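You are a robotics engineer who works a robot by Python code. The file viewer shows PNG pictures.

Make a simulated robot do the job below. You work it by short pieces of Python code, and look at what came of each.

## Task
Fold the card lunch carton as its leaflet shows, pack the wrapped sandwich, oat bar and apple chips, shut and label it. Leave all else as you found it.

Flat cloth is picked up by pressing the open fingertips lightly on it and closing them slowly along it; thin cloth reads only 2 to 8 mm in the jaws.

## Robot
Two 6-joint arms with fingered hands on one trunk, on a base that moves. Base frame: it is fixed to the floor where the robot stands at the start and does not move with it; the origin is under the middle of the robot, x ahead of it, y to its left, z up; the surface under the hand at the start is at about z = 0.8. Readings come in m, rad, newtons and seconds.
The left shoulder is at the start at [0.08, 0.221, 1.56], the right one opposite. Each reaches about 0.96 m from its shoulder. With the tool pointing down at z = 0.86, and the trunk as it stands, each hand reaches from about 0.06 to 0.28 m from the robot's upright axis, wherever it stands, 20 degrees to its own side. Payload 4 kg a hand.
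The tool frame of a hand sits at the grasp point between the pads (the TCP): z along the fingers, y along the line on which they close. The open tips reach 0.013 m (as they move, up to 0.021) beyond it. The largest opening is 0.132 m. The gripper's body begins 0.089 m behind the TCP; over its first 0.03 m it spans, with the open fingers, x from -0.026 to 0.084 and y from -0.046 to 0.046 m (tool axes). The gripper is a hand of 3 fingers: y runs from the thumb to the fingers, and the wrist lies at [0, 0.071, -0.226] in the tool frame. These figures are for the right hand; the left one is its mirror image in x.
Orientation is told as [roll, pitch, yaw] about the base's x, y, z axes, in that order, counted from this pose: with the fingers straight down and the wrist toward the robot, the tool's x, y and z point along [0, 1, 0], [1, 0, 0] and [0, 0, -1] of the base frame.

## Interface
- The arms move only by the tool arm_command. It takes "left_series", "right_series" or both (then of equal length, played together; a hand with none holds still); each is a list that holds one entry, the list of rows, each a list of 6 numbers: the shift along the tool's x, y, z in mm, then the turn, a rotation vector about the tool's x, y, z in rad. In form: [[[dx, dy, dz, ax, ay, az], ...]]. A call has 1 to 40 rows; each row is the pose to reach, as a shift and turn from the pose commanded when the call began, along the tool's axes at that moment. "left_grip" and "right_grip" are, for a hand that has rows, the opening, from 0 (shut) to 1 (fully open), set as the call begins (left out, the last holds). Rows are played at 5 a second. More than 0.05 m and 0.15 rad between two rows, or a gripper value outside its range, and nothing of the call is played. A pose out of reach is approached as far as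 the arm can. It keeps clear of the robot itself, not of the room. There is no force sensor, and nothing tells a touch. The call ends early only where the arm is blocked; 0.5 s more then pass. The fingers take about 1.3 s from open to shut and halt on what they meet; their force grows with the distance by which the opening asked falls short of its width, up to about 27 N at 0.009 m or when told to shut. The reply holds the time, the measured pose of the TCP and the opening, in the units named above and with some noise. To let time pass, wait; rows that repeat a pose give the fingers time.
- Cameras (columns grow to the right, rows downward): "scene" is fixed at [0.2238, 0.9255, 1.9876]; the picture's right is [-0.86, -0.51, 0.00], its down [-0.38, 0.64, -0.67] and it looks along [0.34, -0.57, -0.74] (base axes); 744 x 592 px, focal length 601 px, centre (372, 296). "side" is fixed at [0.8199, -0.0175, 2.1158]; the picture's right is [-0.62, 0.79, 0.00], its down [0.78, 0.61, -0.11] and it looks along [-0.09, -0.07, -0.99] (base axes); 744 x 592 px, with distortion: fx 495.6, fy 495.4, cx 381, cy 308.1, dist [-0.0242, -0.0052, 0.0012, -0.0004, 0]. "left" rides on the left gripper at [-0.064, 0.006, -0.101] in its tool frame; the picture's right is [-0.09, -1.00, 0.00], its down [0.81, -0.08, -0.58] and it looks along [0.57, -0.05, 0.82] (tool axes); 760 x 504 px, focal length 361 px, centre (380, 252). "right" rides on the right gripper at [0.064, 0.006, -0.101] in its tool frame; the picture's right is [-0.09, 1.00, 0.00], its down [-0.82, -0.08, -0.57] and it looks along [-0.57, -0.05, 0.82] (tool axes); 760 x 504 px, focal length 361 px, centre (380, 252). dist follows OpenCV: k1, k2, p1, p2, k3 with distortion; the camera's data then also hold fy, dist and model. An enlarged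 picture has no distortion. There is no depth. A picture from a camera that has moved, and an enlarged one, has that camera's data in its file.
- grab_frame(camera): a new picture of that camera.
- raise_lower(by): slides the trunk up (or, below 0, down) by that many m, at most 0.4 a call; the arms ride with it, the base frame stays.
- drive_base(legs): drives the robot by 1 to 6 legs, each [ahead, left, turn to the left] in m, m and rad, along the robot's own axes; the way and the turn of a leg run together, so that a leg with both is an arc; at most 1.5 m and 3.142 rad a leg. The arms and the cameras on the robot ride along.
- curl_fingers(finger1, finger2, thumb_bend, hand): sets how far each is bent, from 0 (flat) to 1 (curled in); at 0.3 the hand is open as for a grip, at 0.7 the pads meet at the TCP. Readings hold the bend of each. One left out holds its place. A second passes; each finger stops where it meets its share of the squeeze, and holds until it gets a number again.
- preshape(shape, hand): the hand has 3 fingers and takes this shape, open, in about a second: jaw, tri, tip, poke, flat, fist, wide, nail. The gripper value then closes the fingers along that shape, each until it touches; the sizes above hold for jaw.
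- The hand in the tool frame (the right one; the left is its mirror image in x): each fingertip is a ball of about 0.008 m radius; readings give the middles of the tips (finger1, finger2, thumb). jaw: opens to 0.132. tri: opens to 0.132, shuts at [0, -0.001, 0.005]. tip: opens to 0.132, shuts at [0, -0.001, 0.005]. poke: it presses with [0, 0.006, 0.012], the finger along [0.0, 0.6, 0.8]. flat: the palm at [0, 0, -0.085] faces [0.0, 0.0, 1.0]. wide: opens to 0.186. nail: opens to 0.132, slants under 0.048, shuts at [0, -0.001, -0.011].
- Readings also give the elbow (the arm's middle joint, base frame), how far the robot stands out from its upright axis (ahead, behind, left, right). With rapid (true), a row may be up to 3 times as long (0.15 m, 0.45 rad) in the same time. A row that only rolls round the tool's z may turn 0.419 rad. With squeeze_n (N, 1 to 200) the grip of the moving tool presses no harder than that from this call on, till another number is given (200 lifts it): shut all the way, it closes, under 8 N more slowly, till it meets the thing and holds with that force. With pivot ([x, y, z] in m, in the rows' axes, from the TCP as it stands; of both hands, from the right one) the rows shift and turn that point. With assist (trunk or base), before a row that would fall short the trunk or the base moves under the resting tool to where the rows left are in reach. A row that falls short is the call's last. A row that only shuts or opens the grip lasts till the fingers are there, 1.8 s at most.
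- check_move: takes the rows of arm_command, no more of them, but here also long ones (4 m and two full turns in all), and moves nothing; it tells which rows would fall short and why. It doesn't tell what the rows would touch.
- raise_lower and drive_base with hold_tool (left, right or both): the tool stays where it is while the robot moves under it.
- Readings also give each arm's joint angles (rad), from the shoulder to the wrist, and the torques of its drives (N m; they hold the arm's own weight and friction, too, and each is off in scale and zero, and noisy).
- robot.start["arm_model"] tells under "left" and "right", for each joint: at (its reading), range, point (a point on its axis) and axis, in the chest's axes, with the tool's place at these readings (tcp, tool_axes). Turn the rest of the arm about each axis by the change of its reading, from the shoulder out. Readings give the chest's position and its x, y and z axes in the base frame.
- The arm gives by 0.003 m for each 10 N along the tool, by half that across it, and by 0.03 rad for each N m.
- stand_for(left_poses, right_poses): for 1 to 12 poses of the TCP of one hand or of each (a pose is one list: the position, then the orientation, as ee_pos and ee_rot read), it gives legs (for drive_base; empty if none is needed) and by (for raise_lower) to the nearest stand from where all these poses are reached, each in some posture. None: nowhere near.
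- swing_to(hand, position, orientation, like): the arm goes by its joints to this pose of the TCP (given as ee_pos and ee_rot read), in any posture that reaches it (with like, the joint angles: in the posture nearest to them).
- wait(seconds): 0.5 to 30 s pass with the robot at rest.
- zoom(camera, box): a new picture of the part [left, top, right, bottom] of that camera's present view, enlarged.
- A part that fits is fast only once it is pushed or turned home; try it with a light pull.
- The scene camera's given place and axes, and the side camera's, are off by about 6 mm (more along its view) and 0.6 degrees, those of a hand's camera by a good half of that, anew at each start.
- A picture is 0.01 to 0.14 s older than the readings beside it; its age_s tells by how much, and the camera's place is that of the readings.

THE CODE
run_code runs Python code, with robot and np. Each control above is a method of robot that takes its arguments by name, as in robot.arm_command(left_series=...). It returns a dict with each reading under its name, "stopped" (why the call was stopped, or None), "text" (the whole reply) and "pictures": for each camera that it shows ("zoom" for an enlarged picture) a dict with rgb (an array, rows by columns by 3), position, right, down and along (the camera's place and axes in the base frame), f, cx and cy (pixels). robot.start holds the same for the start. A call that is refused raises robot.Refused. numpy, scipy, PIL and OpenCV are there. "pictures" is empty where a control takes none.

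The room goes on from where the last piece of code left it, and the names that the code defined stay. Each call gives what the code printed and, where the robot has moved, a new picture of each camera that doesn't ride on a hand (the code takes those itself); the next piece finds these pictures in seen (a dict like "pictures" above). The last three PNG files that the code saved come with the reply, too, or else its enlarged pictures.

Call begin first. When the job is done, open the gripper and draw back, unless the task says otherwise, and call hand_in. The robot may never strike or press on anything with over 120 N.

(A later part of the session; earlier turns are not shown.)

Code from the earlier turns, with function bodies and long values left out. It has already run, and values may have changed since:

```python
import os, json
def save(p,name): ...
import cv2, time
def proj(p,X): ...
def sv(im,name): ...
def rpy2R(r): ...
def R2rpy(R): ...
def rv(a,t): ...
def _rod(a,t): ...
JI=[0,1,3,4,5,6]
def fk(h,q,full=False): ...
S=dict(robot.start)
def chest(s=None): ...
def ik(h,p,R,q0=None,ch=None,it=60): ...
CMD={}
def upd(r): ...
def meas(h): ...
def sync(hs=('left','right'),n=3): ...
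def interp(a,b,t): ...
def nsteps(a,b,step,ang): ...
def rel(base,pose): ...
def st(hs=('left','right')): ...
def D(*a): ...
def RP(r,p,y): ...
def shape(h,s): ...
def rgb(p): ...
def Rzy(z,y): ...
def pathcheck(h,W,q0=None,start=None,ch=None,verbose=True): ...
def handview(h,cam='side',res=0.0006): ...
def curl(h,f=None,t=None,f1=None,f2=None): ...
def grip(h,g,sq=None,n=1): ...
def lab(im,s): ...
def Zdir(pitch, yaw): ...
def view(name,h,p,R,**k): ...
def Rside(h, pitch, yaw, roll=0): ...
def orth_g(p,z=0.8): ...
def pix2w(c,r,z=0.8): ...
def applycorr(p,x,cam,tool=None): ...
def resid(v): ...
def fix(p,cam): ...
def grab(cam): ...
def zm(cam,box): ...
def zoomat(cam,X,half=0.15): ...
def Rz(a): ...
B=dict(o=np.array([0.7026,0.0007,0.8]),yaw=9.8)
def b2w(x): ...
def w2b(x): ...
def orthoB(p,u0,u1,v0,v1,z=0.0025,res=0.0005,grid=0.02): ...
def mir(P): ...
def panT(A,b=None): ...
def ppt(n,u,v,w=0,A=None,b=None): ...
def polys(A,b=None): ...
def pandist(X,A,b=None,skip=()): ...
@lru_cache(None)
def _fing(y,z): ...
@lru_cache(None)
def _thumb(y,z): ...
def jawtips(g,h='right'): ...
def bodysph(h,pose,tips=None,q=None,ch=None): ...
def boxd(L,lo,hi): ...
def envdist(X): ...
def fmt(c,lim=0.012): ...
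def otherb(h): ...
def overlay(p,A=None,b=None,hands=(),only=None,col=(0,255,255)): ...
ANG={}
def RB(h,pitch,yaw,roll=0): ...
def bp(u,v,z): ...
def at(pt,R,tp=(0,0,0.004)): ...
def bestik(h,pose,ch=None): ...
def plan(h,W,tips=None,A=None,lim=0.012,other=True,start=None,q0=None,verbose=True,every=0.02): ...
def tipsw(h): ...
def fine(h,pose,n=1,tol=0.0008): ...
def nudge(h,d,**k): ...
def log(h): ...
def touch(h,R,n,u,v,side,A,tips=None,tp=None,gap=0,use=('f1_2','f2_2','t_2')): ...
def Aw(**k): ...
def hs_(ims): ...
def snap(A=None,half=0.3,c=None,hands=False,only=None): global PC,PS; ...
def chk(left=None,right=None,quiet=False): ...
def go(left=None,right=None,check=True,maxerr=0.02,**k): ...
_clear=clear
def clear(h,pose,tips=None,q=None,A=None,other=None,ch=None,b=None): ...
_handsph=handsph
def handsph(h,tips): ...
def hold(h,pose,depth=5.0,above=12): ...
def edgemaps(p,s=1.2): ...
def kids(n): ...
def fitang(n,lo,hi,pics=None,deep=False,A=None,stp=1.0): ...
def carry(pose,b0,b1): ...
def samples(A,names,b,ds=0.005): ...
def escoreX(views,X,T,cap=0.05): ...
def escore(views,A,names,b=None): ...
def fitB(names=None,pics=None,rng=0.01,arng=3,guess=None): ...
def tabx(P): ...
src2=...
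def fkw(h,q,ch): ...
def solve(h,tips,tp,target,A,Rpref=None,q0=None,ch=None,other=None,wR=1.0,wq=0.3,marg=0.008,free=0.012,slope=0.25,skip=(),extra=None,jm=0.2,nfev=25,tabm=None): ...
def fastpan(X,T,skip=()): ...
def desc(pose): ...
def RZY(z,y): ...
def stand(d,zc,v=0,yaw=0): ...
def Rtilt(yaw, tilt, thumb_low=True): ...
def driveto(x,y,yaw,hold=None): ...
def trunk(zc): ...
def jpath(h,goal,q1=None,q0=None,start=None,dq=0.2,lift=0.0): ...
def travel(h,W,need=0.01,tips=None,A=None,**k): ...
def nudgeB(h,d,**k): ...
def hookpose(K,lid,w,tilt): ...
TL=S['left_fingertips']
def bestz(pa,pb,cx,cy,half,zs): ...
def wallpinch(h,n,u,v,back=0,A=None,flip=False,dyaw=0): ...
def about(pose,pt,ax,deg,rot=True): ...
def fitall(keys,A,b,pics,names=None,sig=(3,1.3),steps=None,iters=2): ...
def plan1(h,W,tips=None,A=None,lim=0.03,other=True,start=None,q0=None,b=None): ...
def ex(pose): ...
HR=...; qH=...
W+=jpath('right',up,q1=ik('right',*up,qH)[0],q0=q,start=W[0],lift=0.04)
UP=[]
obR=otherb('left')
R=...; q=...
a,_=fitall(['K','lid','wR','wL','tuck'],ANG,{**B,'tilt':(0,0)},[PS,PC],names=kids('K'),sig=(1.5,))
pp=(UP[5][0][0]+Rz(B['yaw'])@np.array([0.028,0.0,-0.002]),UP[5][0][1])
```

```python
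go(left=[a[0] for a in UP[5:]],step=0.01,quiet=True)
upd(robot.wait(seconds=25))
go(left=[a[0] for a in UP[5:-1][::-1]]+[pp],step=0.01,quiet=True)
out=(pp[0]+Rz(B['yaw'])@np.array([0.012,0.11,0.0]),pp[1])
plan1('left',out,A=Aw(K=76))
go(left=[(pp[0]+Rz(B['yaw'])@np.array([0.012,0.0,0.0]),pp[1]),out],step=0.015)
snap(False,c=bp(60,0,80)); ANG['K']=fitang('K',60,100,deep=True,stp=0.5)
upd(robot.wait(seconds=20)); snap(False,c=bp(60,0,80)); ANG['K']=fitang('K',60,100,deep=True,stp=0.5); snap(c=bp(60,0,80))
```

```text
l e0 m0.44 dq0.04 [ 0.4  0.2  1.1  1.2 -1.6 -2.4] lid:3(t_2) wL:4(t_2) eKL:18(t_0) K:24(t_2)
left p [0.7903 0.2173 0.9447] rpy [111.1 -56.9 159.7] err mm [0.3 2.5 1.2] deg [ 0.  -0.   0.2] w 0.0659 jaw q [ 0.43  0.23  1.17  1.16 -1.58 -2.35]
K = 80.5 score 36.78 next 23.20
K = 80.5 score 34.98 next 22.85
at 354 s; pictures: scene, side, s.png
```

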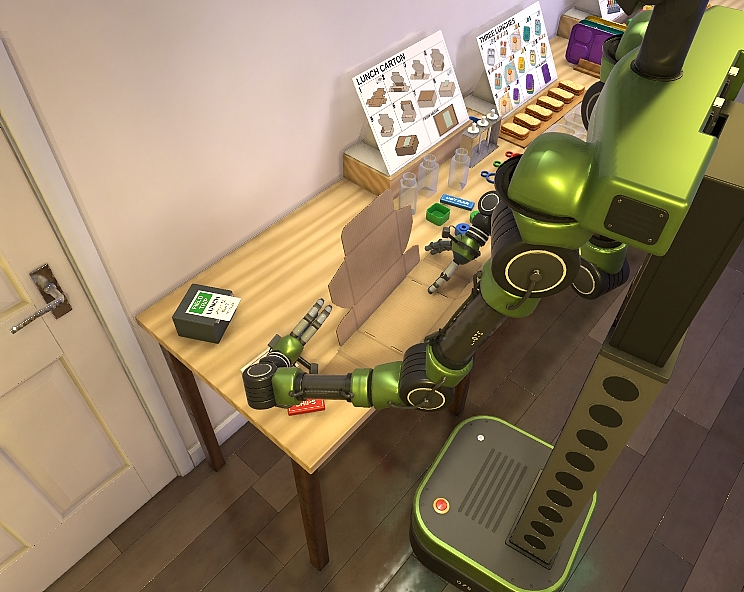

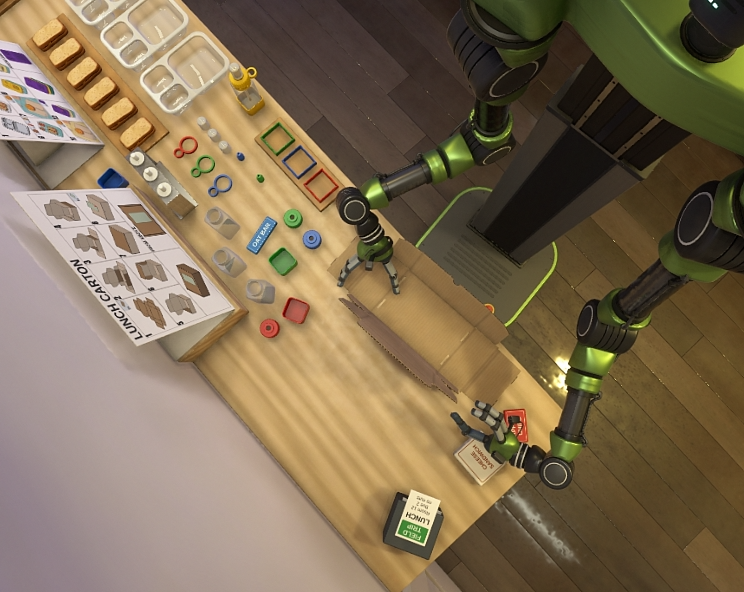

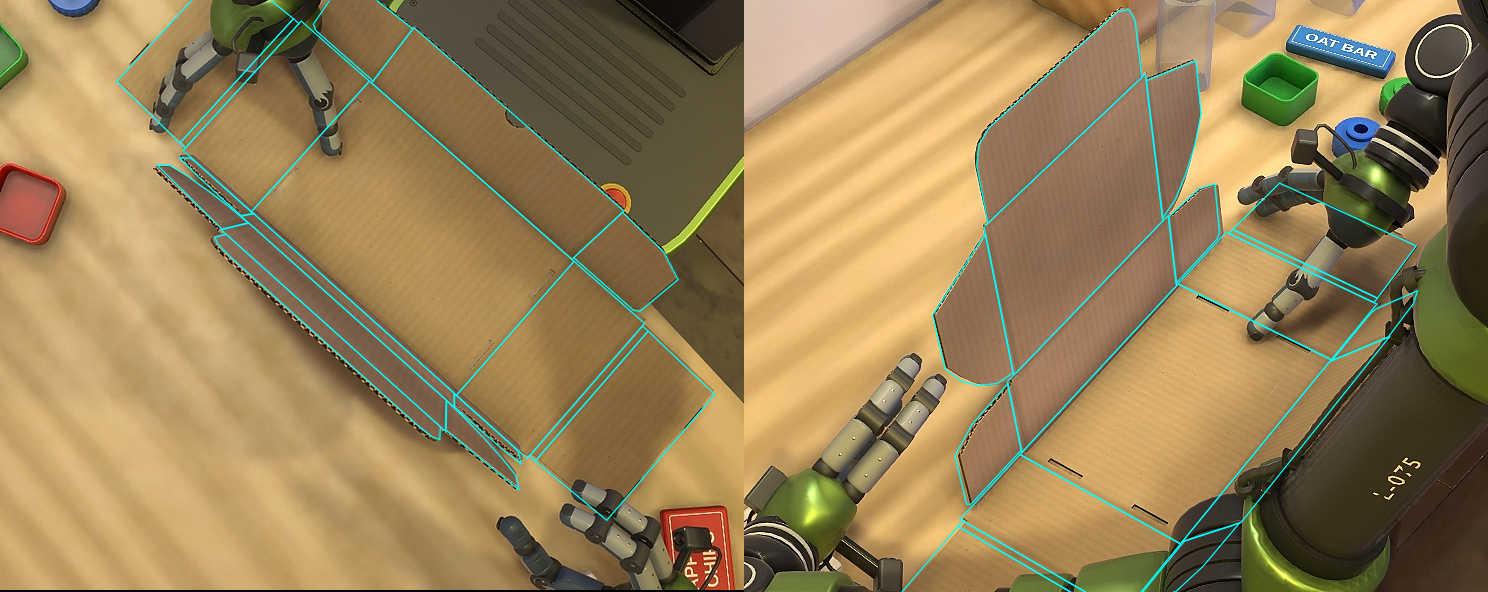

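```python
def handsph(h,tips):
    C,r,l=_handsph(h,tips); sx=1 if h=='right' else -1
    r=r+0.006*(l=='cam')
    return np.vstack([C,[[-0.038*sx,0,-0.135]]]),np.r_[r,0.018],np.r_[l,['tag']]
AO=Aw(K=128,lid=5); tips=jawtips(1.0)
def ex(pose):
    w=w2b(np.array(tips[1])@pose[1].T+pose[0]); return [(w[2]-0.010)*1000, max(0,w[0]-0.058)*500,max(0,-0.268-w[1])*500]
HR2,qH2,c=solve('right',tips,tips[2],bp(-35,-147,10.3),AO,HR[1],qH,skip=('base','SR','table','iR','pR'),extra=ex,marg=0.016,wq=0.05)
print('cost %.2f'%c,desc(HR2),np.round(w2b(np.array(tips)@HR2[1].T+HR2[0])*1000).tolist(),np.round(qH2[JI],1),fmt(clear('right',HR2,tips,qH2,AO),0.03))
obR=bodysph('right',HR2,tips,qH2)
TC=jawtips(0); TC=[[-0.012,0.003,0.005],[0.012,0.003,0.005],[0,-0.003,0.003]]
UP=[]; R=RZY([-0.35,-0.85,-0.4],[0,-0.4,0.9]); q=S['left_joint angles']
for K in(74,84,96,108,118,127):
    A=Aw(K=K,lid=4 if K>90 else 0); tg=ppt('lid',190,70,-10,A)
    pose,q,c=solve('left',TC,TC[0],tg,A,R,q,marg=0.012,slope=0.1,wR=1,wq=0.5,other=obR); R=pose[1]
    print(K,'cost %.2f'%c,desc(pose),np.round(q[JI],1),fmt(clear('left',pose,TC,q,A,obR),0.025)); UP.append((pose,A))
```

```text
cost 2.83 p[   8 -208   18] z[ 0.65  0.45 -0.61] y[ 0.61 -0.79  0.07] [[62.0, -259.0, 29.0], [51.0, -269.0, 10.0], [-35.0, -147.0, 10.0]] [ 0.7 -0.2  1.7  0.9 -1.9  0. ] SR:-1(t_2) iR:-0(f2_2) table:2(t_2) base:20(t_2) pR:29(t_1) eFR:30(t_0)
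74 cost 0.22 p[130  72 103] z[-0.21 -0.98  0.06] y[0.12 0.03 0.99] [ 0.1  0.5  0.7  0.8 -1.7 -2. ] lid:1(f1_2) wL:3(f1_1) eKL:22(cam) K:23(t_1)
84 cost 0.00 p[111  72 108] z[-0.22 -0.97  0.1 ] y[0.12 0.08 0.99] [ 0.1  0.5  0.8  0.9 -1.7 -1.9] lid:1(f1_2) wL:8(f1_1) K:18(t_1) eKL:20(t_0)
96 cost 0.00 p[ 85  71 110] z[-0.24 -0.96  0.16] y[0.12 0.14 0.98] [ 0.1  0.4  0.9  0.9 -1.8 -2. ] lid:1(f1_2) K:9(t_0) eKL:10(t_0) wL:12(cam)
108 cost 0.01 p[ 62  70 108] z[-0.32 -0.93  0.16] y[0.03 0.16 0.99] [ 0.1  0.4  0.9  0.9 -1.8 -2.1] lid:1(f1_2) K:5(t_0) eKL:8(t_0) wL:12(cam)
118 cost 0.01 p[ 44  69 103] z[-0.42 -0.9   0.09] y[-0.07  0.13  0.99] [ 0.   0.3  1.   0.9 -1.8 -2.2] lid:1(f1_2) K:5(t_0) eKL:9(t_0) wL:12(cam)
127 cost 0.01 p[28 68 96] z[-0.49 -0.87  0.01] y[-0.17  0.11  0.98] [ 0.   0.3  1.1  0.8 -1.8 -2.2] lid:1(f1_2) K:5(t_0) eKL:9(t_0) wL:15(t_1)
at 354 s; pictures: none, as the robot has not moved
```

```python
nudge('right',[0,0,16],quiet=True); sync('right',1)
up=(HR2[0]+[0,0,0.02],HR2[1])
travel('right',[(CMD['right'][0]+[0,0,0.012],CMD['right'][1]),up],need=0.004)
hold('right',HR2,depth=8,above=14)
grip('left',0.0,sq=15); TC=S['left_fingertips']
p0=UP[0][0]; sh=lambda p,d:(p[0]+Rz(B['yaw'])@np.array(d)/1000,p[1])
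W=jpath('left',sh(p0,[10,135,10]))+[sh(p0,[5,60,0]),p0]
travel('left',W,need=0.005); fine('left',p0)
go(left=[a[0] for a in UP[1:]],step=0.006); log('right')
snap(False,c=bp(30,0,80)); a,_=fitall(['K','lid'],UP[-1][1],{**B,'tilt':(0,0)},[PS,PC],names=kids('K')); snap(a,c=bp(30,0,80)); os.rename('s.png','s1.png')
upd(robot.wait(seconds=25))
go(left=[a[0] for a in UP[:-1][::-1]],step=0.01)
snap(False,c=bp(60,0,80)); fitB(['base','F','eFL','eFR','SL','SR','iL','iR'],rng=0.005,arng=2); ANG['K']=fitang('K',70,100,deep=True,stp=0.5); snap(c=bp(60,0,80))
```

```text
r e0 m0.05 dq0.09 [ 0.7 -0.3  1.8  0.9 -2.   0.1] iR:17(f2_2) base:19(t_2) SR:19(t_2) table:19(f2_2)
right p [ 0.6634 -0.2013  0.8379] rpy [ 52.5  -3.8 -56.4] err mm [-0.7 -2.   0.2] deg [ 0.1 -0.1 -0.2] w 0.1317 jaw q [ 0.7  -0.27  1.77  0.95 -1.97  0.05]
right p [ 0.6655 -0.1997  0.8327] rpy [ 52.1  -4.  -55.9] err mm [ 1.4 -0.4  1. ] deg [-0.2  0.2  0.3] w 0.1317 jaw q [ 0.68 -0.26  1.75  0.94 -1.96  0.05]
cmd z 9.7 meas 17.6 tips [[64.1, -257.6, 28.4], [53.2, -267.8, 9.1], [-34.4, -146.8, 10.7]] tq [-0.32 -3.38 -1.64 -4.01  0.31  1.37]
left grip 0.0 [[-0.0111, 0.0027, 0.0029], [0.0122, 0.0018, 0.0044], [-0.0007, -0.0031, 0.0024]] [0.72, 0.73, 0.73] 0.0 None
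Traceback (most recent call last):
  File "code60", line 7, in <module>
    W=jpath('left',sh(p0,[10,135,10]))+[sh(p0,[5,60,0]),p0]
      ~~~~~^^^^^^^^^^^^^^^^^^^^^^^^^^^
  File "code36", line 5, in jpath
    q1=min(c,key=lambda o:np.abs(o[0]-q0).max())[0]
       ~~~^^^^^^^^^^^^^^^^^^^^^^^^^^^^^^^^^^^^^^
ValueError: min() iterable argument is empty
at 365 s; pictures: scene, side
```

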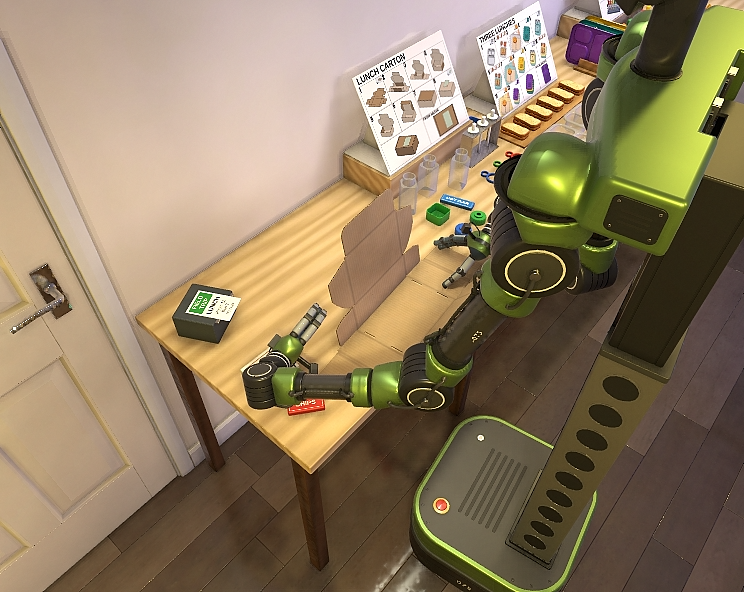

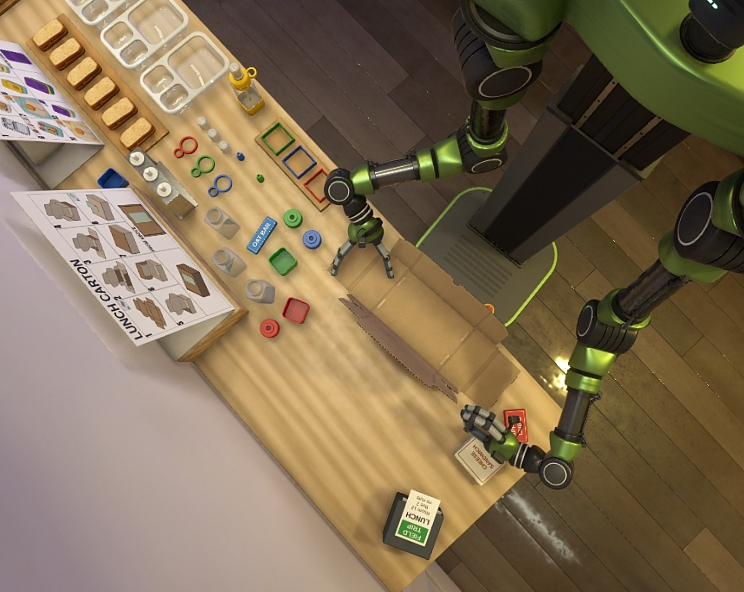

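```python
Re=RZY([0.1,-0.99,-0.1],[0,-0.1,1])
W=[(bp(135,215,125),Re),(bp(140,150,112),RZY([-0.05,-0.99,-0.05],[0.05,0,1])),p0]
travel('left',W,need=0.005); fine('left',p0)
go(left=[a[0] for a in UP[1:]],step=0.006); log('right')
snap(False,c=bp(30,0,80)); a,_=fitall(['K','lid'],UP[-1][1],{**B,'tilt':(0,0)},[PS,PC],names=kids('K')); snap(a,c=bp(30,0,80)); os.rename('s.png','s1.png')
upd(robot.wait(seconds=25))
go(left=[a[0] for a in UP[:-1][::-1]],step=0.01)
snap(False,c=bp(60,0,80)); fitB(['base','F','eFL','eFR','SL','SR','iL','iR'],rng=0.005,arng=2); ANG['K']=fitang('K',70,100,deep=True,stp=0.5); snap(c=bp(60,0,80))
```

```text
l e0 m0.27 dq0.07 [ 0.1  0.5  0.7  0.8 -1.7 -2. ] wL:7(cam) lid:15(f1_2) eKL:20(cam)
left p [0.8032 0.072  0.9042] rpy [-117.7  -82.9   11.8] err mm [-1.5  0.1  1.7] deg [0.1 0.1 0.2] w 0.0 jaw q [ 0.06  0.49  0.78  0.84 -1.69 -1.92]
left p [0.8056 0.0716 0.9032] rpy [-121.2  -83.1   14.8] err mm [ 0.9 -0.3  0.7] deg [-0.2 -0.2 -0.2] w 0.0 jaw q [ 0.06  0.51  0.74  0.84 -1.68 -1.95]
left p [0.7048 0.0762 0.894 ] rpy [ 94.4 -78.  142.7] err mm [ 2.3  1.4 -2. ] deg [-0.2 -0.1 -0. ] w 0.0 jaw q [ 0.03  0.27  1.1   0.82 -1.76 -2.25]
cmd z 9.7 meas 17.7 tips [[63.8, -258.1, 28.7], [52.8, -267.1, 9.0], [-34.5, -146.0, 11.1]] tq [ 0.85 -2.4  -0.4  -4.15  0.87  1.26]
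score 16.2 [0.6702 0.0085 0.8   ] yaw -3.8 [0 0] {'K': np.float64(127.3), 'lid': np.float64(-2.2)}
left p [0.8056 0.0731 0.9017] rpy [-118.9  -83.1   12.6] err mm [ 0.9  1.2 -0.8] deg [ 0.  -0.1 -0.2] w 0.0 jaw q [ 0.06  0.51  0.73  0.84 -1.68 -1.95]
B [669.6   5.3  -3.7] score 18.4
K = 86.5 score 40.88 next 18.05
at 402 s; pictures: scene, side, s1.png, s.png
```

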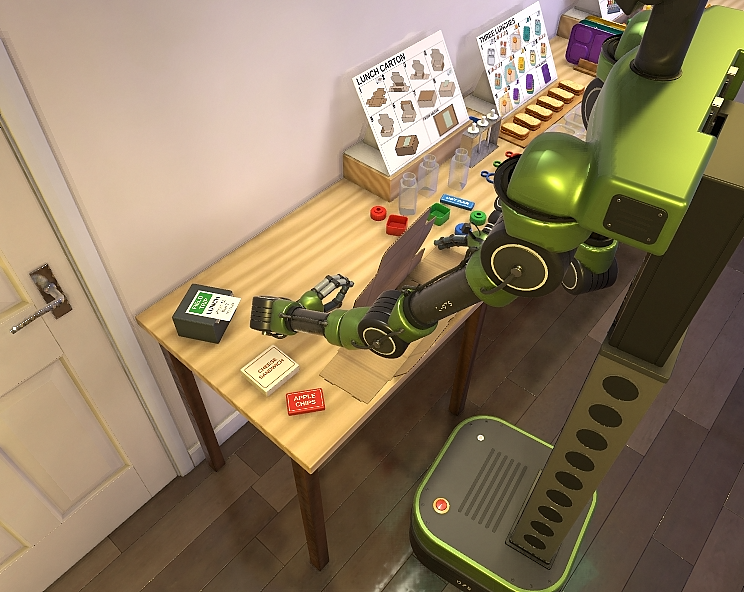

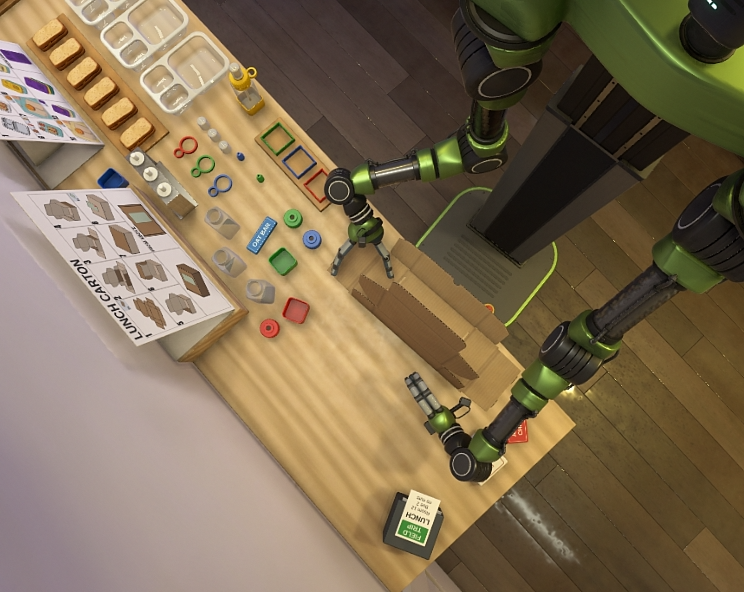

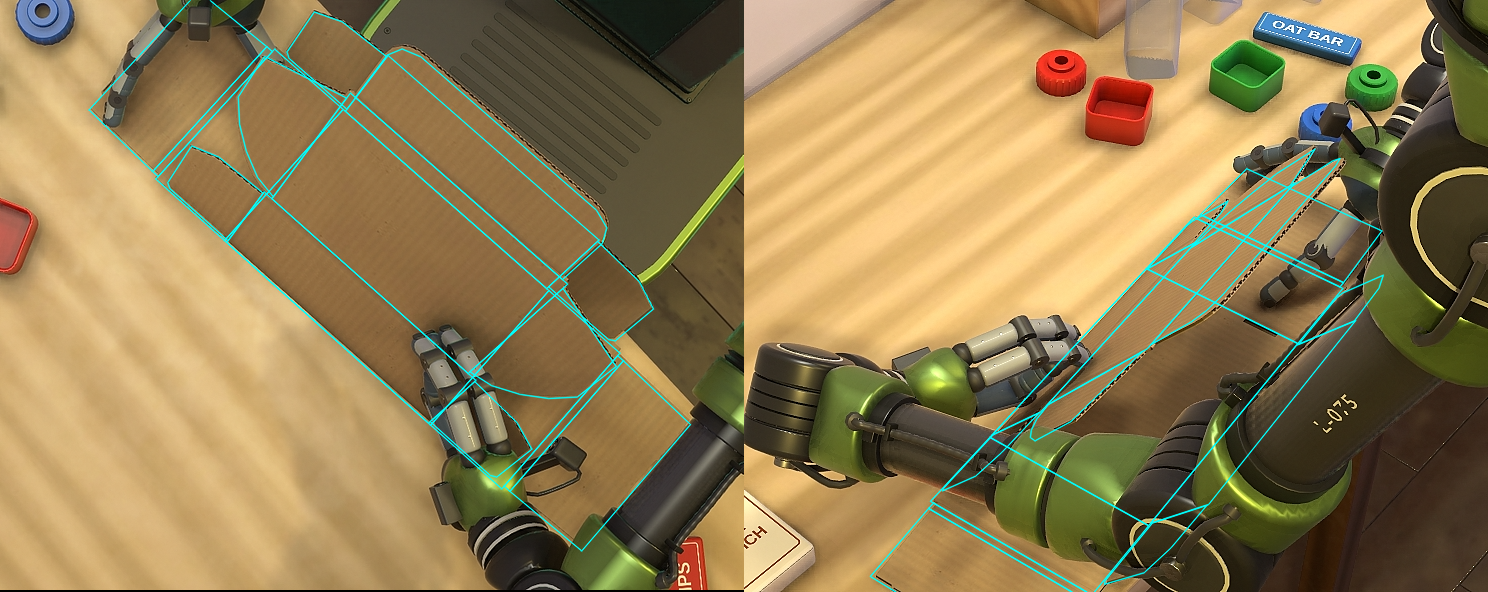

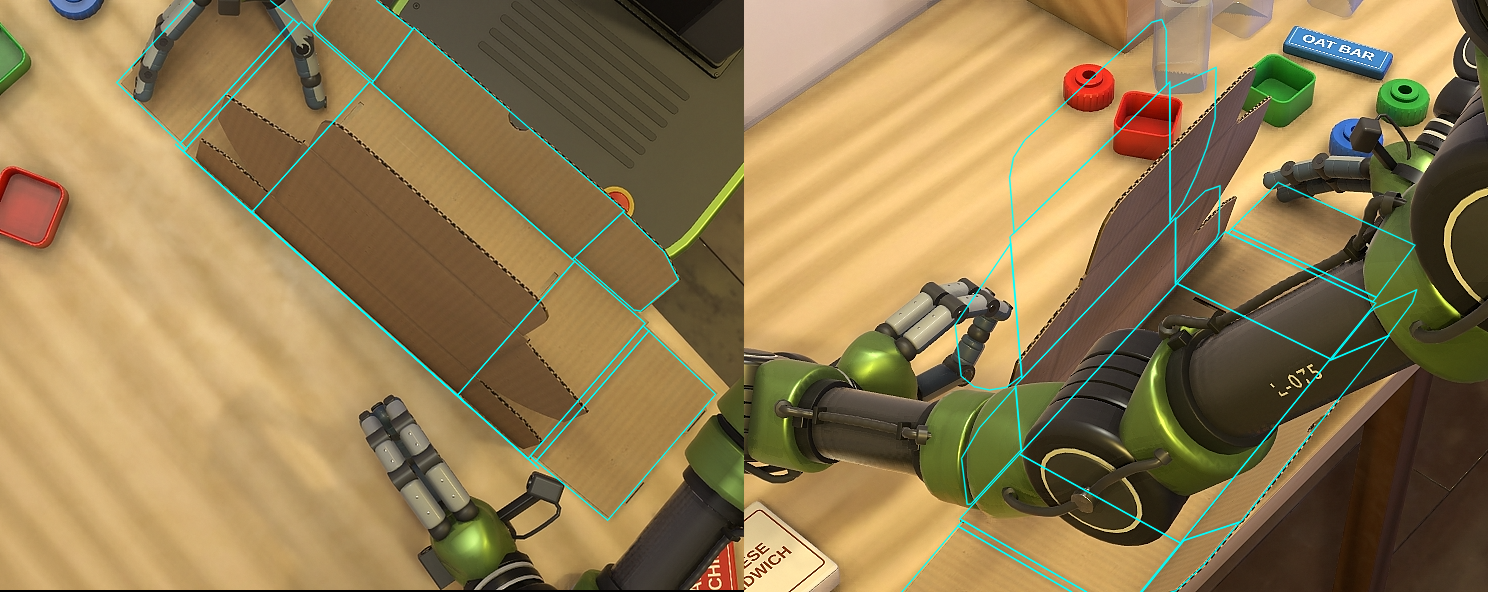

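```python
def escoreX(views,X,T,cap=0.05):
    tot=0
    for p,(gx,gy) in views:
        ok=((X-p['position'])@p['along'])>0.02
        uv=proj(p,X); d=proj(p,X+T*0.002)-uv; ln=np.linalg.norm(d,axis=1); d/=ln[:,None]+1e-9
        m=uv.astype('float32')[None]
        g1=cv2.remap(gx,m[...,0],m[...,1],cv2.INTER_LINEAR)[0]; g2=cv2.remap(gy,m[...,0],m[...,1],cv2.INTER_LINEAR)[0]
        gn=np.linalg.norm(-d[:,1:]*g1+d[:,:1]*g2,axis=1); gt=np.linalg.norm(d[:,:1]*g1+d[:,1:]*g2,axis=1)
        # samples that fall on one another count once
        from scipy.spatial import cKDTree
        sp=np.median(ln)*1.6; cnt=cKDTree(uv).query_ball_point(uv,sp,return_length=True)
        tot+=(np.clip(gn-1.5*gt,0,cap)*ok/cnt).sum()
    return tot
ANG['K']=fitang('K',70,120,deep=True,stp=0.5)
# left hand out, then in front of the lid
W=[(bp(140,150,112),RZY([-0.05,-0.99,-0.05],[0.05,0,1])),(bp(135,220,125),Re)]
travel('left',W,need=0.005)
snap(c=bp(60,0,80))
PB=[]; R=RZY([0.55,-0.7,-0.45],[0.3,-0.3,0.9]); q=S['left_joint angles']; obR=otherb('left')
for K in(115,104,96,89):
    A=Aw(K=K); tg=ppt('lid',190,70,10,A)
    pose,q,c=solve('left',TC,TC[1],tg,A,R,q,marg=0.012,slope=0.1,wR=1,wq=0.1,other=obR); R=pose[1]
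    print(K,'cost %.2f'%c,desc(pose),np.round(q[JI],1),fmt(clear('left',pose,TC,q,A,obR),0.025)); PB.append((pose,A))
```

```text
K = 103.0 score 20.58 next 14.70
l e0 m0.26 dq0.05 [ 0.4  0.3  1.2  0.7 -1.7 -1.8] 
left p [0.8184 0.2167 0.9225] rpy [  8.5 -84.2 -96.7] err mm [-0.   0.5 -2.5] deg [ 0.  -0.3 -0.1] w 0.0 jaw q [ 0.36  0.3   1.23  0.74 -1.74 -1.83]
115 cost 0.08 p[ 8 67 96] z[ 0.64 -0.7  -0.32] y[ 0.   -0.41  0.91] [-0.3 -0.5  2.1  0.2 -1.  -0.8] lid:1(f2_2) wL:13(f2_0)
104 cost 0.00 p[ 28  67 105] z[ 0.64 -0.7  -0.32] y[ 0.   -0.41  0.91] [-0.3 -0.4  2.   0.2 -1.1 -0.8] lid:1(f2_2) wL:22(f2_1)
96 cost 0.00 p[ 43  67 109] z[ 0.64 -0.7  -0.32] y[ 0.   -0.41  0.91] [-0.2 -0.4  2.   0.2 -1.1 -0.8] lid:1(f2_2)
89 cost 0.00 p[ 57  67 111] z[ 0.64 -0.7  -0.32] y[ 0.   -0.41  0.91] [-0.2 -0.3  2.   0.2 -1.1 -0.8] lid:1(f2_2) K:24(t_2)
at 404 s; pictures: scene, side, s.png
```

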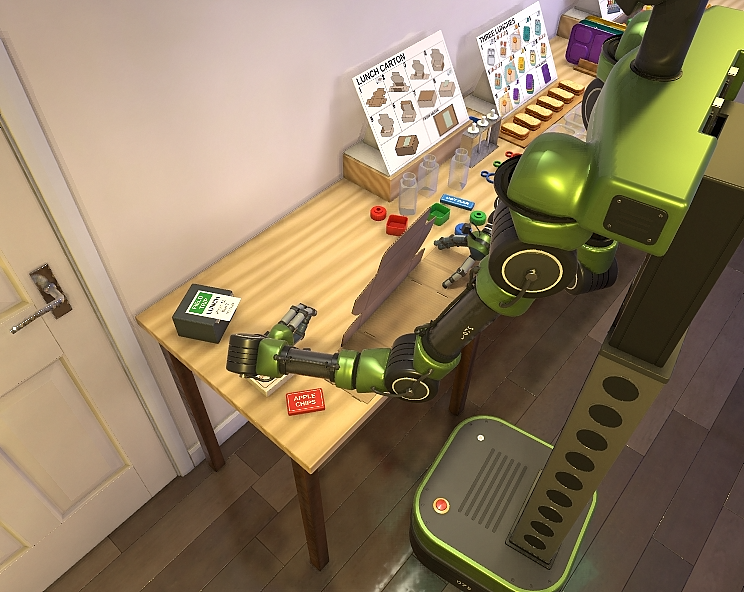

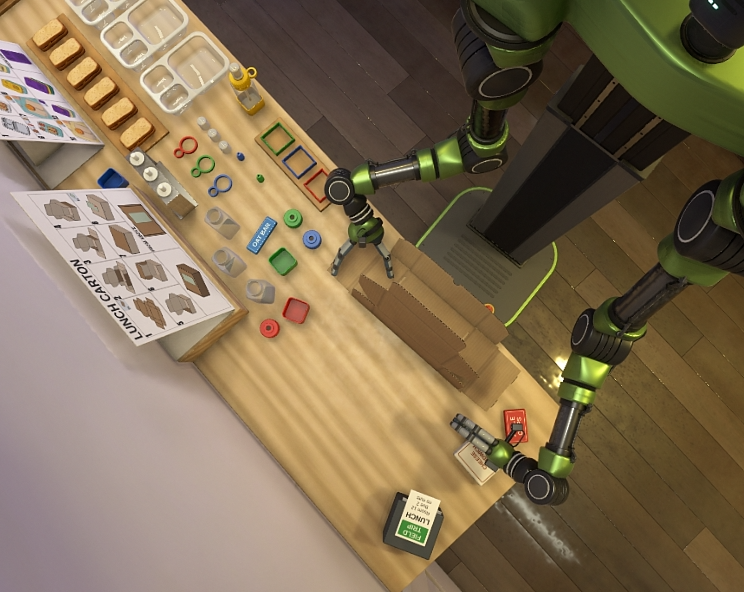

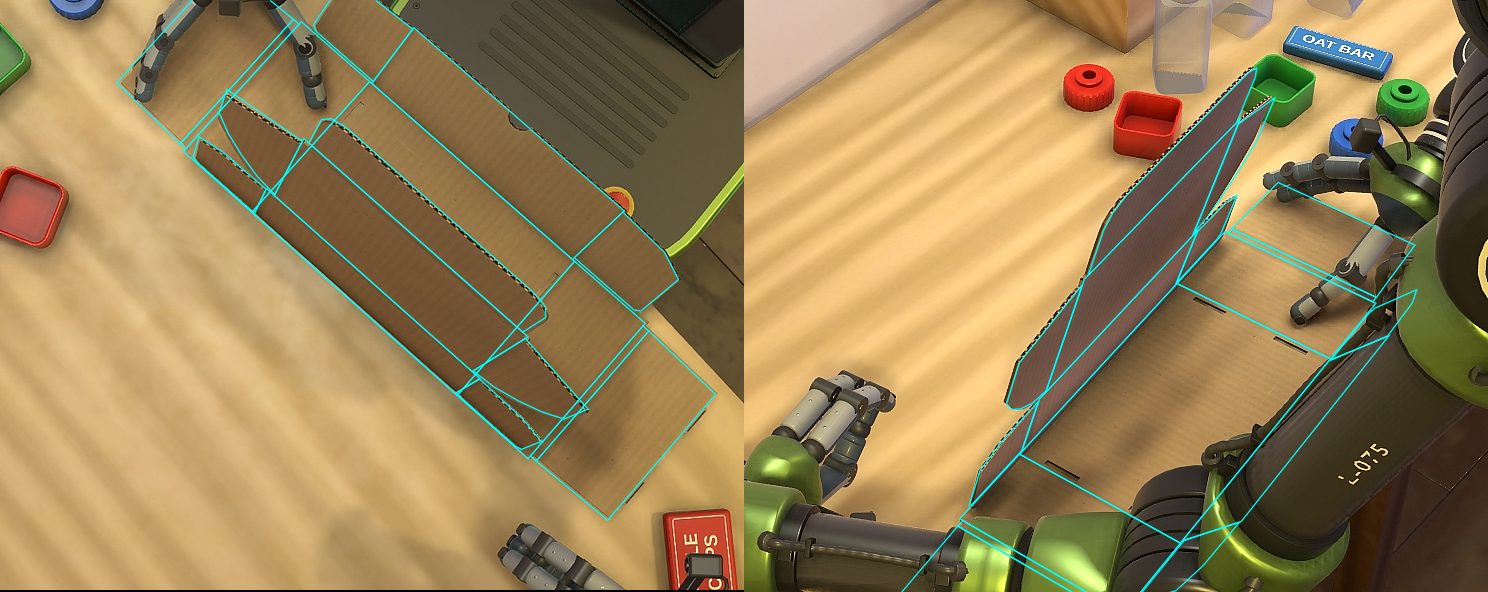

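```python
W=[(bp(20,235,125),Re),(bp(-15,200,115),RZY([0.45,-0.85,-0.25],[0,-0.3,0.95]))]+[PB[0][0]]
travel('left',W,need=0.008); fine('left',PB[0][0])
go(left=[a[0] for a in PB[1:]]+[sh(PB[-1][0],[2,0,0])],step=0.006)
go(left=PB[0][0],step=0.015)
snap(False,c=bp(60,0,80)); ANG['K']=fitang('K',70,120,deep=True,stp=0.5); snap(c=bp(60,0,80))
```

```text
l e0 m0.10 dq0.10 [-0.3 -0.5  2.1  0.2 -1.  -0.8] lid:24(f2_2) wL:29(f2_2)
[('left hand would fall short', "row 3 (row 3: the arm would meet the robot's body; short by 0.105 m and 0.209 rad; another posture of the arm reaches the last pose; with assist the robot looks for a place from which the rows are in reach)")]
Traceback (most recent call last):
  File "code63", line 2, in <module>
    travel('left',W,need=0.008); fine('left',PB[0][0])
    ~~~~~~^^^^^^^^^^^^^^^^^^^^^
  File "code36", line 27, in travel
    return go(**{h:W},**k)
  File "code26", line 13, in go
    if check and not chk(left,right): raise RuntimeError('would fall short')
                                      ^^^^^^^^^^^^^^^^^^^^^^^^^^^^^^^^^^^^^^
RuntimeError: would fall short
at 404 s; pictures: scene, side
```

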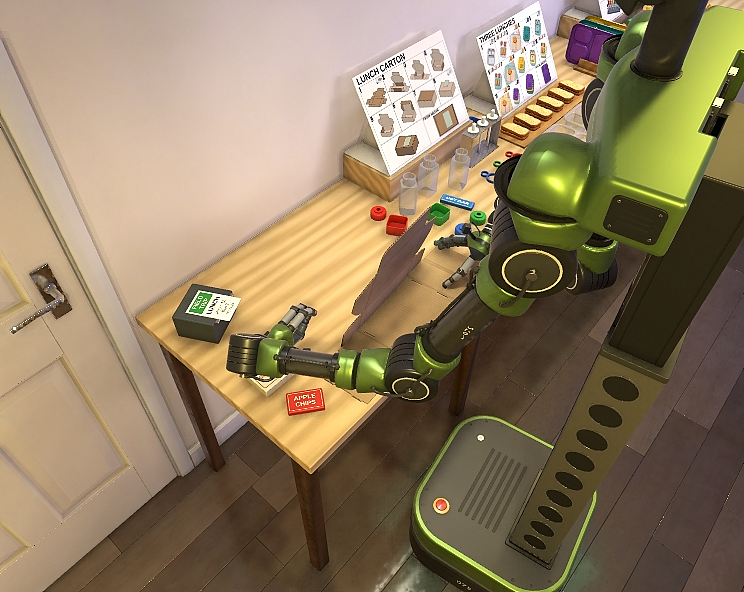

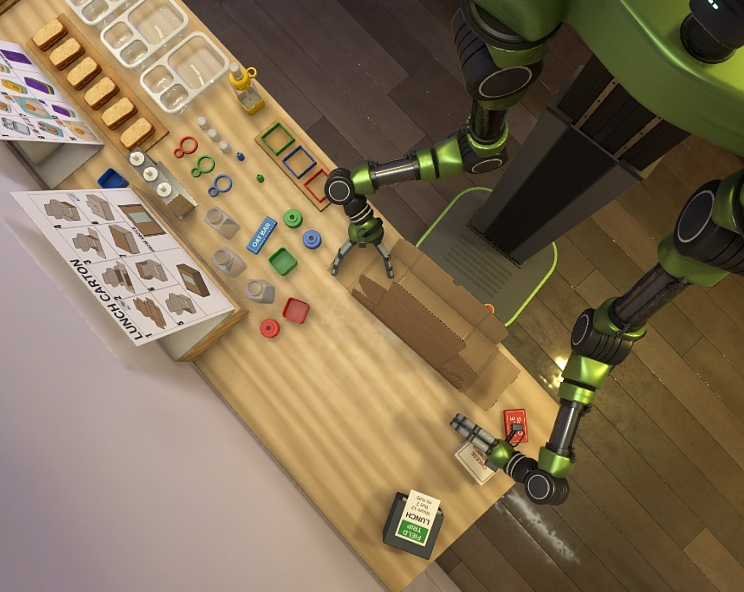

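```python
def bodym(q): return (q[1]+0.36+0.9*max(0,-q[0]))*0.3
_clear2=clear
def clear(h,pose,tips=None,q=None,A=None,other=None,ch=None,b=None):
    out=_clear(h,pose,tips,q,A,other,ch,b)
    if q is not None: out['body']=(bodym(q)+0.012,'elbow')
    return out
src2=src2.replace('nfev=25,tabm=None','nfev=25,b=None').replace('T=panT(A); q0','T=panT(A,b); q0')
src2=src2.replace("e=fk(h,q,True)[2][2:3]; out.append(np.maximum(0,0.015-(boxd(e,[-0.25,-0.08,-2],[0.02,0.08,0])-0.065))*300)","out.append([max(0,0.015-bodym(q))*300])")
exec(src2)
Rb_=RZY([0.27,-0.93,-0.25],[0,-0.25,0.97])
PB=[touch('left',Rb_,'lid',190,80,1,Aw(K=K)) for K in(115,104,96,88)]
W=[(bp(20,235,125),Re),(bp(5,200,115),Rb_),PB[0]]
travel('left',W,need=0.008); fine('left',PB[0])
go(left=PB[1:],step=0.006)
go(left=PB[0],step=0.015)
snap(False,c=bp(60,0,80)); ANG['K']=fitang('K',70,120,deep=True,stp=0.5); snap(c=bp(60,0,80))
```

```text
l e0 m0.10 dq0.08 [ 0.1 -0.3  1.9  0.6 -1.5 -1.5] wL:23(f2_1) lid:27(f2_1)
left p [0.6827 0.09   0.8922] rpy [ 14.5 -75.  -92.5] err mm [ 3.5  2.1 -0.6] deg [0.  0.2 0. ] w 0.0 jaw q [ 0.07 -0.25  1.86  0.6  -1.46 -1.46]
left p [0.679  0.086  0.8932] rpy [ 14.6 -75.  -92.5] err mm [-0.2 -1.9  0.4] deg [0.  0.1 0.1] w 0.0 jaw q [ 0.06 -0.27  1.87  0.6  -1.46 -1.46]
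left p [0.73   0.0812 0.914 ] rpy [ 17.1 -75.2 -95. ] err mm [-3.8 -3.2 -1.2] deg [-0.3 -0.5  0. ] w 0.0 jaw q [ 0.04 -0.13  1.82  0.6  -1.5  -1.4 ]
left p [0.6753 0.0856 0.8914] rpy [ 17.4 -75.2 -95.2] err mm [-3.9 -2.3 -1.4] deg [-0.2 -0.6  0.1] w 0.0 jaw q [ 0.06 -0.28  1.87  0.61 -1.44 -1.46]
K = 88.0 score 18.81 next 11.05
at 413 s; pictures: scene, side, s.png
```

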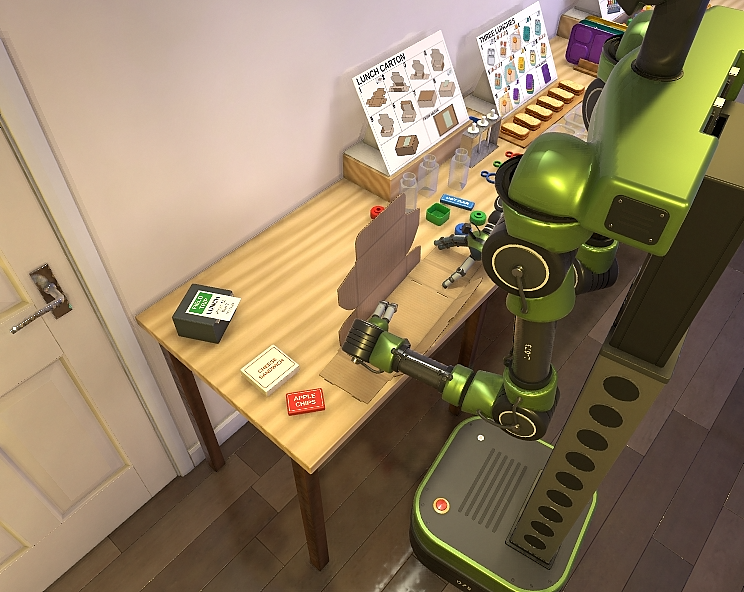

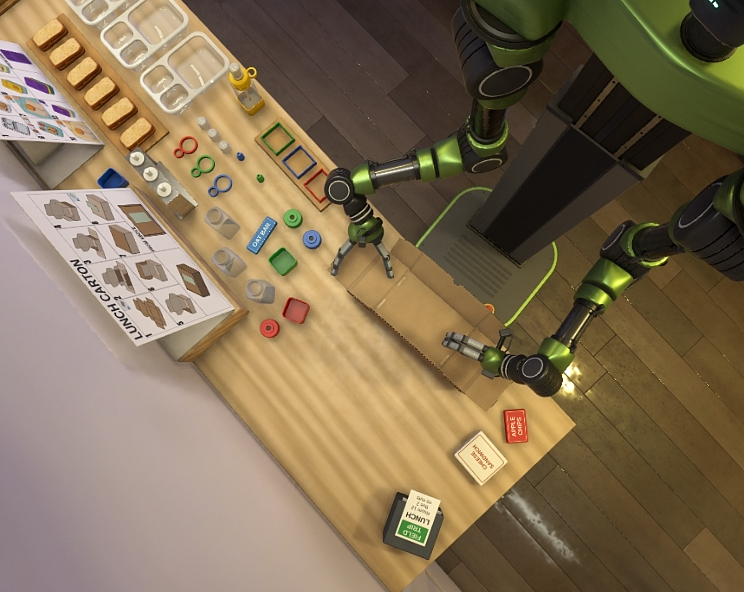

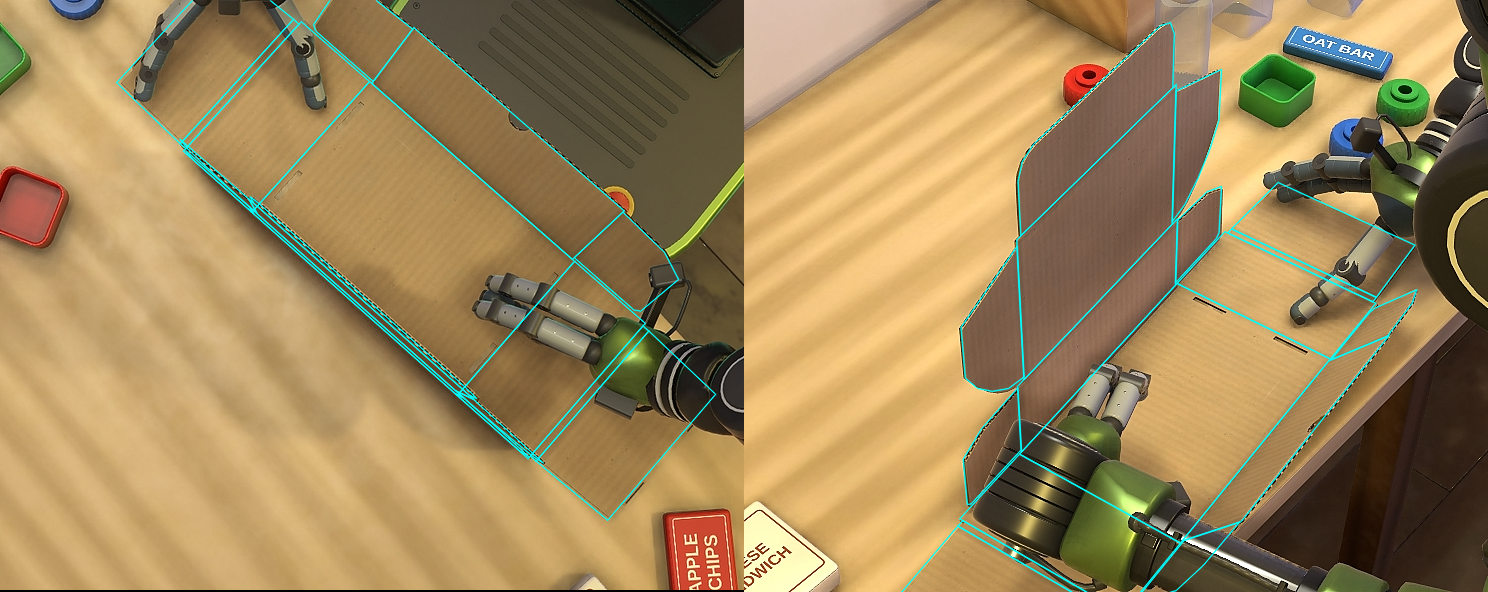

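```python
tips=jawtips(1.0); out=[]
ch=stand(0.54,1.42,v=0.03)
AO=Aw(F=126)
for (tu,tv) in[(20,-104),(35,-104),(10,-150)]:
  for R_ in(RB('right',70,20),RB('right',60,45)):
    def ex(pose):
        w=w2b(np.array(tips[1])@pose[1].T+pose[0]); return [(w[2]-0.010)*1000, max(0,w[0]-0.058)*500,max(0,-0.268-w[1])*500]
    pose,q,c=solve('right',tips,tips[2],bp(tu,tv,10.3),AO,R_,[0.1,0.2,0,1.5,0.8,-1.5,1.0],ch=ch,skip=('base','SR','table','iR','pR'),extra=ex,marg=0.012,wq=0.05)
    print(tu,tv,'cost %.2f'%c,desc(pose),np.round(w2b(np.array(tips)@pose[1].T+pose[0])*1000).tolist(),np.round(q[JI],1),fmt(clear('right',pose,tips,q,AO,None,ch),0.025)); out.append((pose,q,c))
```

```text
20 -104 cost 0.01 p[  39 -176   17] z[ 0.47  0.1  -0.88] y[ 0.28 -0.96  0.04] [[72.0, -244.0, 21.0], [52.0, -250.0, 10.0], [20.0, -104.0, 10.0]] [ 0.2  0.1  1.5  0.8 -1.5  0.9] base:-1(t_2) iR:-0(f2_2) table:2(t_2) SR:7(t_2) wR:12(cam) eFR:19(t_0) F:22(t_0)
20 -104 cost 0.11 p[  42 -175   17] z[ 0.48  0.12 -0.87] y[ 0.32 -0.95  0.04] [[78.0, -241.0, 22.0], [58.0, -249.0, 10.0], [20.0, -104.0, 10.0]] [ 0.2  0.1  1.4  0.8 -1.5  0.9] base:-1(t_2) iR:-0(f2_2) table:2(t_2) SR:7(t_2) wR:12(cam) eFR:19(t_0) F:23(t_0)
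35 -104 cost 0.35 p[   6 -173   14] z[-0.03  0.01 -1.  ] y[-0.39 -0.92  0.  ] [[-12.0, -246.0, 9.0], [-34.0, -237.0, 10.0], [35.0, -104.0, 10.0]] [ 0.1  0.2  1.4  0.7 -1.5  1.9] iR:-1(f1_2) base:-1(t_2) table:1(f1_2) SR:7(t_2) wR:12(cam) pR:24(f2_2) eFR:25(f2_0)
35 -104 cost 0.84 p[   6 -173   14] z[-0.03  0.01 -1.  ] y[-0.39 -0.92  0.  ] [[-12.0, -246.0, 9.0], [-34.0, -237.0, 10.0], [35.0, -104.0, 10.0]] [ 0.1  0.2  1.4  0.7 -1.5  1.9] iR:-1(f1_2) base:-1(t_2) table:1(f1_2) SR:7(t_2) wR:12(cam) pR:24(f2_2) eFR:25(f2_0)
10 -150 cost 57.45 p[  42 -217   17] z[ 0.34  0.13 -0.93] y[ 0.44 -0.9   0.03] [[86.0, -278.0, 19.0], [66.0, -288.0, 10.0], [10.0, -150.0, 10.0]] [ 0.2  0.3  1.3  0.7 -1.8  0.8] SR:-1(t_2) table:2(t_2) iR:2(f2_2) wR:13(cam) base:23(t_2) eFR:25(t_0)
10 -150 cost 57.50 p[  41 -218   17] z[ 0.44  0.17 -0.88] y[ 0.44 -0.9   0.04] [[85.0, -279.0, 21.0], [66.0, -288.0, 10.0], [10.0, -150.0, 10.0]] [ 0.3  0.2  1.4  0.8 -1.7  0.7] SR:-1(t_2) table:2(t_2) iR:2(f2_2) eFR:20(t_0) base:23(t_2)
at 413 s; pictures: none, as the robot has not moved
```

```python
HR3,qH3,_=out[2]
W=[(bp(0,215,125),Rb_),(bp(30,300,170),RB('left',50,-35))]
W=[W[0]]+jpath('left',W[1],start=W[0],q0=ik('left',*W[0])[0])
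travel('left',W)
nudge('right',[0,0,14],quiet=True); sync('right',1)
W=[sh(CMD['right'],[0,0,20]),(bp(30,-250,130),RB('right',65,15))]
travel('right',W,need=0.004)
c=bp(-540,30,0); driveto(c[0],c[1],B['yaw'])
W=jpath('right',sh(HR3,[0,0,40]),q1=ik('right',*sh(HR3,[0,0,40]),qH3)[0])
travel('right',W,need=0.006)
hold('right',HR3,depth=7)
snap(False,c=bp(20,0,60)); fitB(rng=0.003,arng=1); ANG['F']=fitang('F',40,70,deep=True,stp=0.5); ANG['K']=fitang('K',80,100,deep=True,stp=0.5); snap(c=bp(20,0,60))
```

```text
Traceback (most recent call last):
  File "code66", line 3, in <module>
    W=[W[0]]+jpath('left',W[1],start=W[0],q0=ik('left',*W[0])[0])
             ~~~~~^^^^^^^^^^^^^^^^^^^^^^^^^^^^^^^^^^^^^^^^^^^^^^^
  File "code36", line 5, in jpath
    q1=min(c,key=lambda o:np.abs(o[0]-q0).max())[0]
       ~~~^^^^^^^^^^^^^^^^^^^^^^^^^^^^^^^^^^^^^^
ValueError: min() iterable argument is empty
at 413 s; pictures: none, as the robot has not moved
```

```python
def near(h,pt,R,q0=None,tips=None,A=None,marg=0.03,ch=None):
    pose,q,c=solve(h,tips or S[h+'_fingertips'],(0,0,0.004),pt,ANG if A is None else A,R,S[h+'_joint angles'] if q0 is None else q0,marg=marg,slope=1,free=-1,wq=0.1,jm=0.3,ch=ch)
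    return pose,q
def jchain(h,goals,lift=0.0):
    """goals: list of pose (straight) or (pose,q) (through the joints)"""
    W=[]; cur=CMD[h]; q=np.array(S[h+'_joint angles'])
    for g in goals:
        if isinstance(g[0],tuple):
            W+=jpath(h,g[0],q1=g[1],q0=q,start=cur,lift=lift); cur=g[0]; q=g[1]
        else:
            for j in range(1,5): q=ik(h,*interp(cur,g,j/4),q)[0]
            W.append(g); cur=g
    return W
W=jchain('left',[(bp(0,215,125),Rb_),near('left',bp(10,300,150),RB('left',55,-15))])
travel('left',W)
nudge('right',[0,0,14],quiet=True); sync('right',1)
W=jchain('right',[sh(CMD['right'],[0,0,15]),near('right',bp(30,-260,130),RB('right',65,15))])
travel('right',W,need=0.004)
c=bp(-540,30,0); driveto(c[0],c[1],B['yaw'])
W=jpath('right',sh(HR3,[0,0,40]),q1=ik('right',*sh(HR3,[0,0,40]),qH3)[0])
travel('right',W,need=0.006)
hold('right',HR3,depth=7)
snap(False,c=bp(20,0,60)); fitB(rng=0.003,arng=1); ANG['F']=fitang('F',40,70,deep=True,stp=0.5); ANG['K']=fitang('K',80,100,deep=True,stp=0.5); snap(c=bp(20,0,60))
```

```text
l e0 m0.22 dq0.07 [ 0.5 -0.3  2.3  0.9 -1.7  1.2] body:27(elbow)
left p [0.6943 0.3022 0.9532] rpy [-32.5   2.8  91.7] err mm [-2.4 -1.9 -0.2] deg [ 0.1 -0.3 -0.2] w 0.0 jaw q [ 0.47 -0.33  2.28  0.91 -1.7   1.2 ]
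r e0 m0.05 dq0.09 [ 0.5 -0.3  2.2  0.8 -1.7  1.1] SR:12(t_2) iR:12(f2_2) table:14(t_2) base:23(t_2) body:27(elbow) bluecap:27(f2_2)
right p [ 0.6808 -0.2561  0.9344] rpy [ 32.   -1.7 -96.3] err mm [-0.  -0.3  1. ] deg [ 0.1 -0.1 -0.1] w 0.1319 jaw q [ 0.54 -0.32  2.24  0.84 -1.71  1.12]
drive None [0.1272, 0.0689, -0.063]
r e0 m0.31 dq0.05 [ 0.1  0.2  1.5  0.7 -1.6  1.9] wR:6(cam)
right p [ 0.6654 -0.1654  0.8563] rpy [  -2.1   -0.3 -116.5] err mm [0.6 2.1 1.9] deg [-0.1  0.2 -0. ] w 0.1319 jaw q [ 0.1   0.19  1.57  0.67 -1.56  1.94]
right p [ 0.6658 -0.1674  0.8265] rpy [-1.600e+00  1.000e-01 -1.168e+02] err mm [1.  0.1 0.1] deg [ 0.1 -0.4 -0.4] w 0.1319 jaw q [ 0.11  0.18  1.5   0.68 -1.49  1.88]
cmd z 7.4 meas 13.2 tips [[-10.5, -247.0, 8.0], [-32.0, -236.4, 8.3], [37.5, -104.1, 9.3]] tq [ 0.77  6.65  1.15 -0.89  0.5  -0.34]
B [667.9   8.3  -3.4] score 22.7
F = 54.5 score 12.65 next 8.50
K = 88.0 score 20.50 next 13.01
at 435 s; pictures: scene, side, s.png
```

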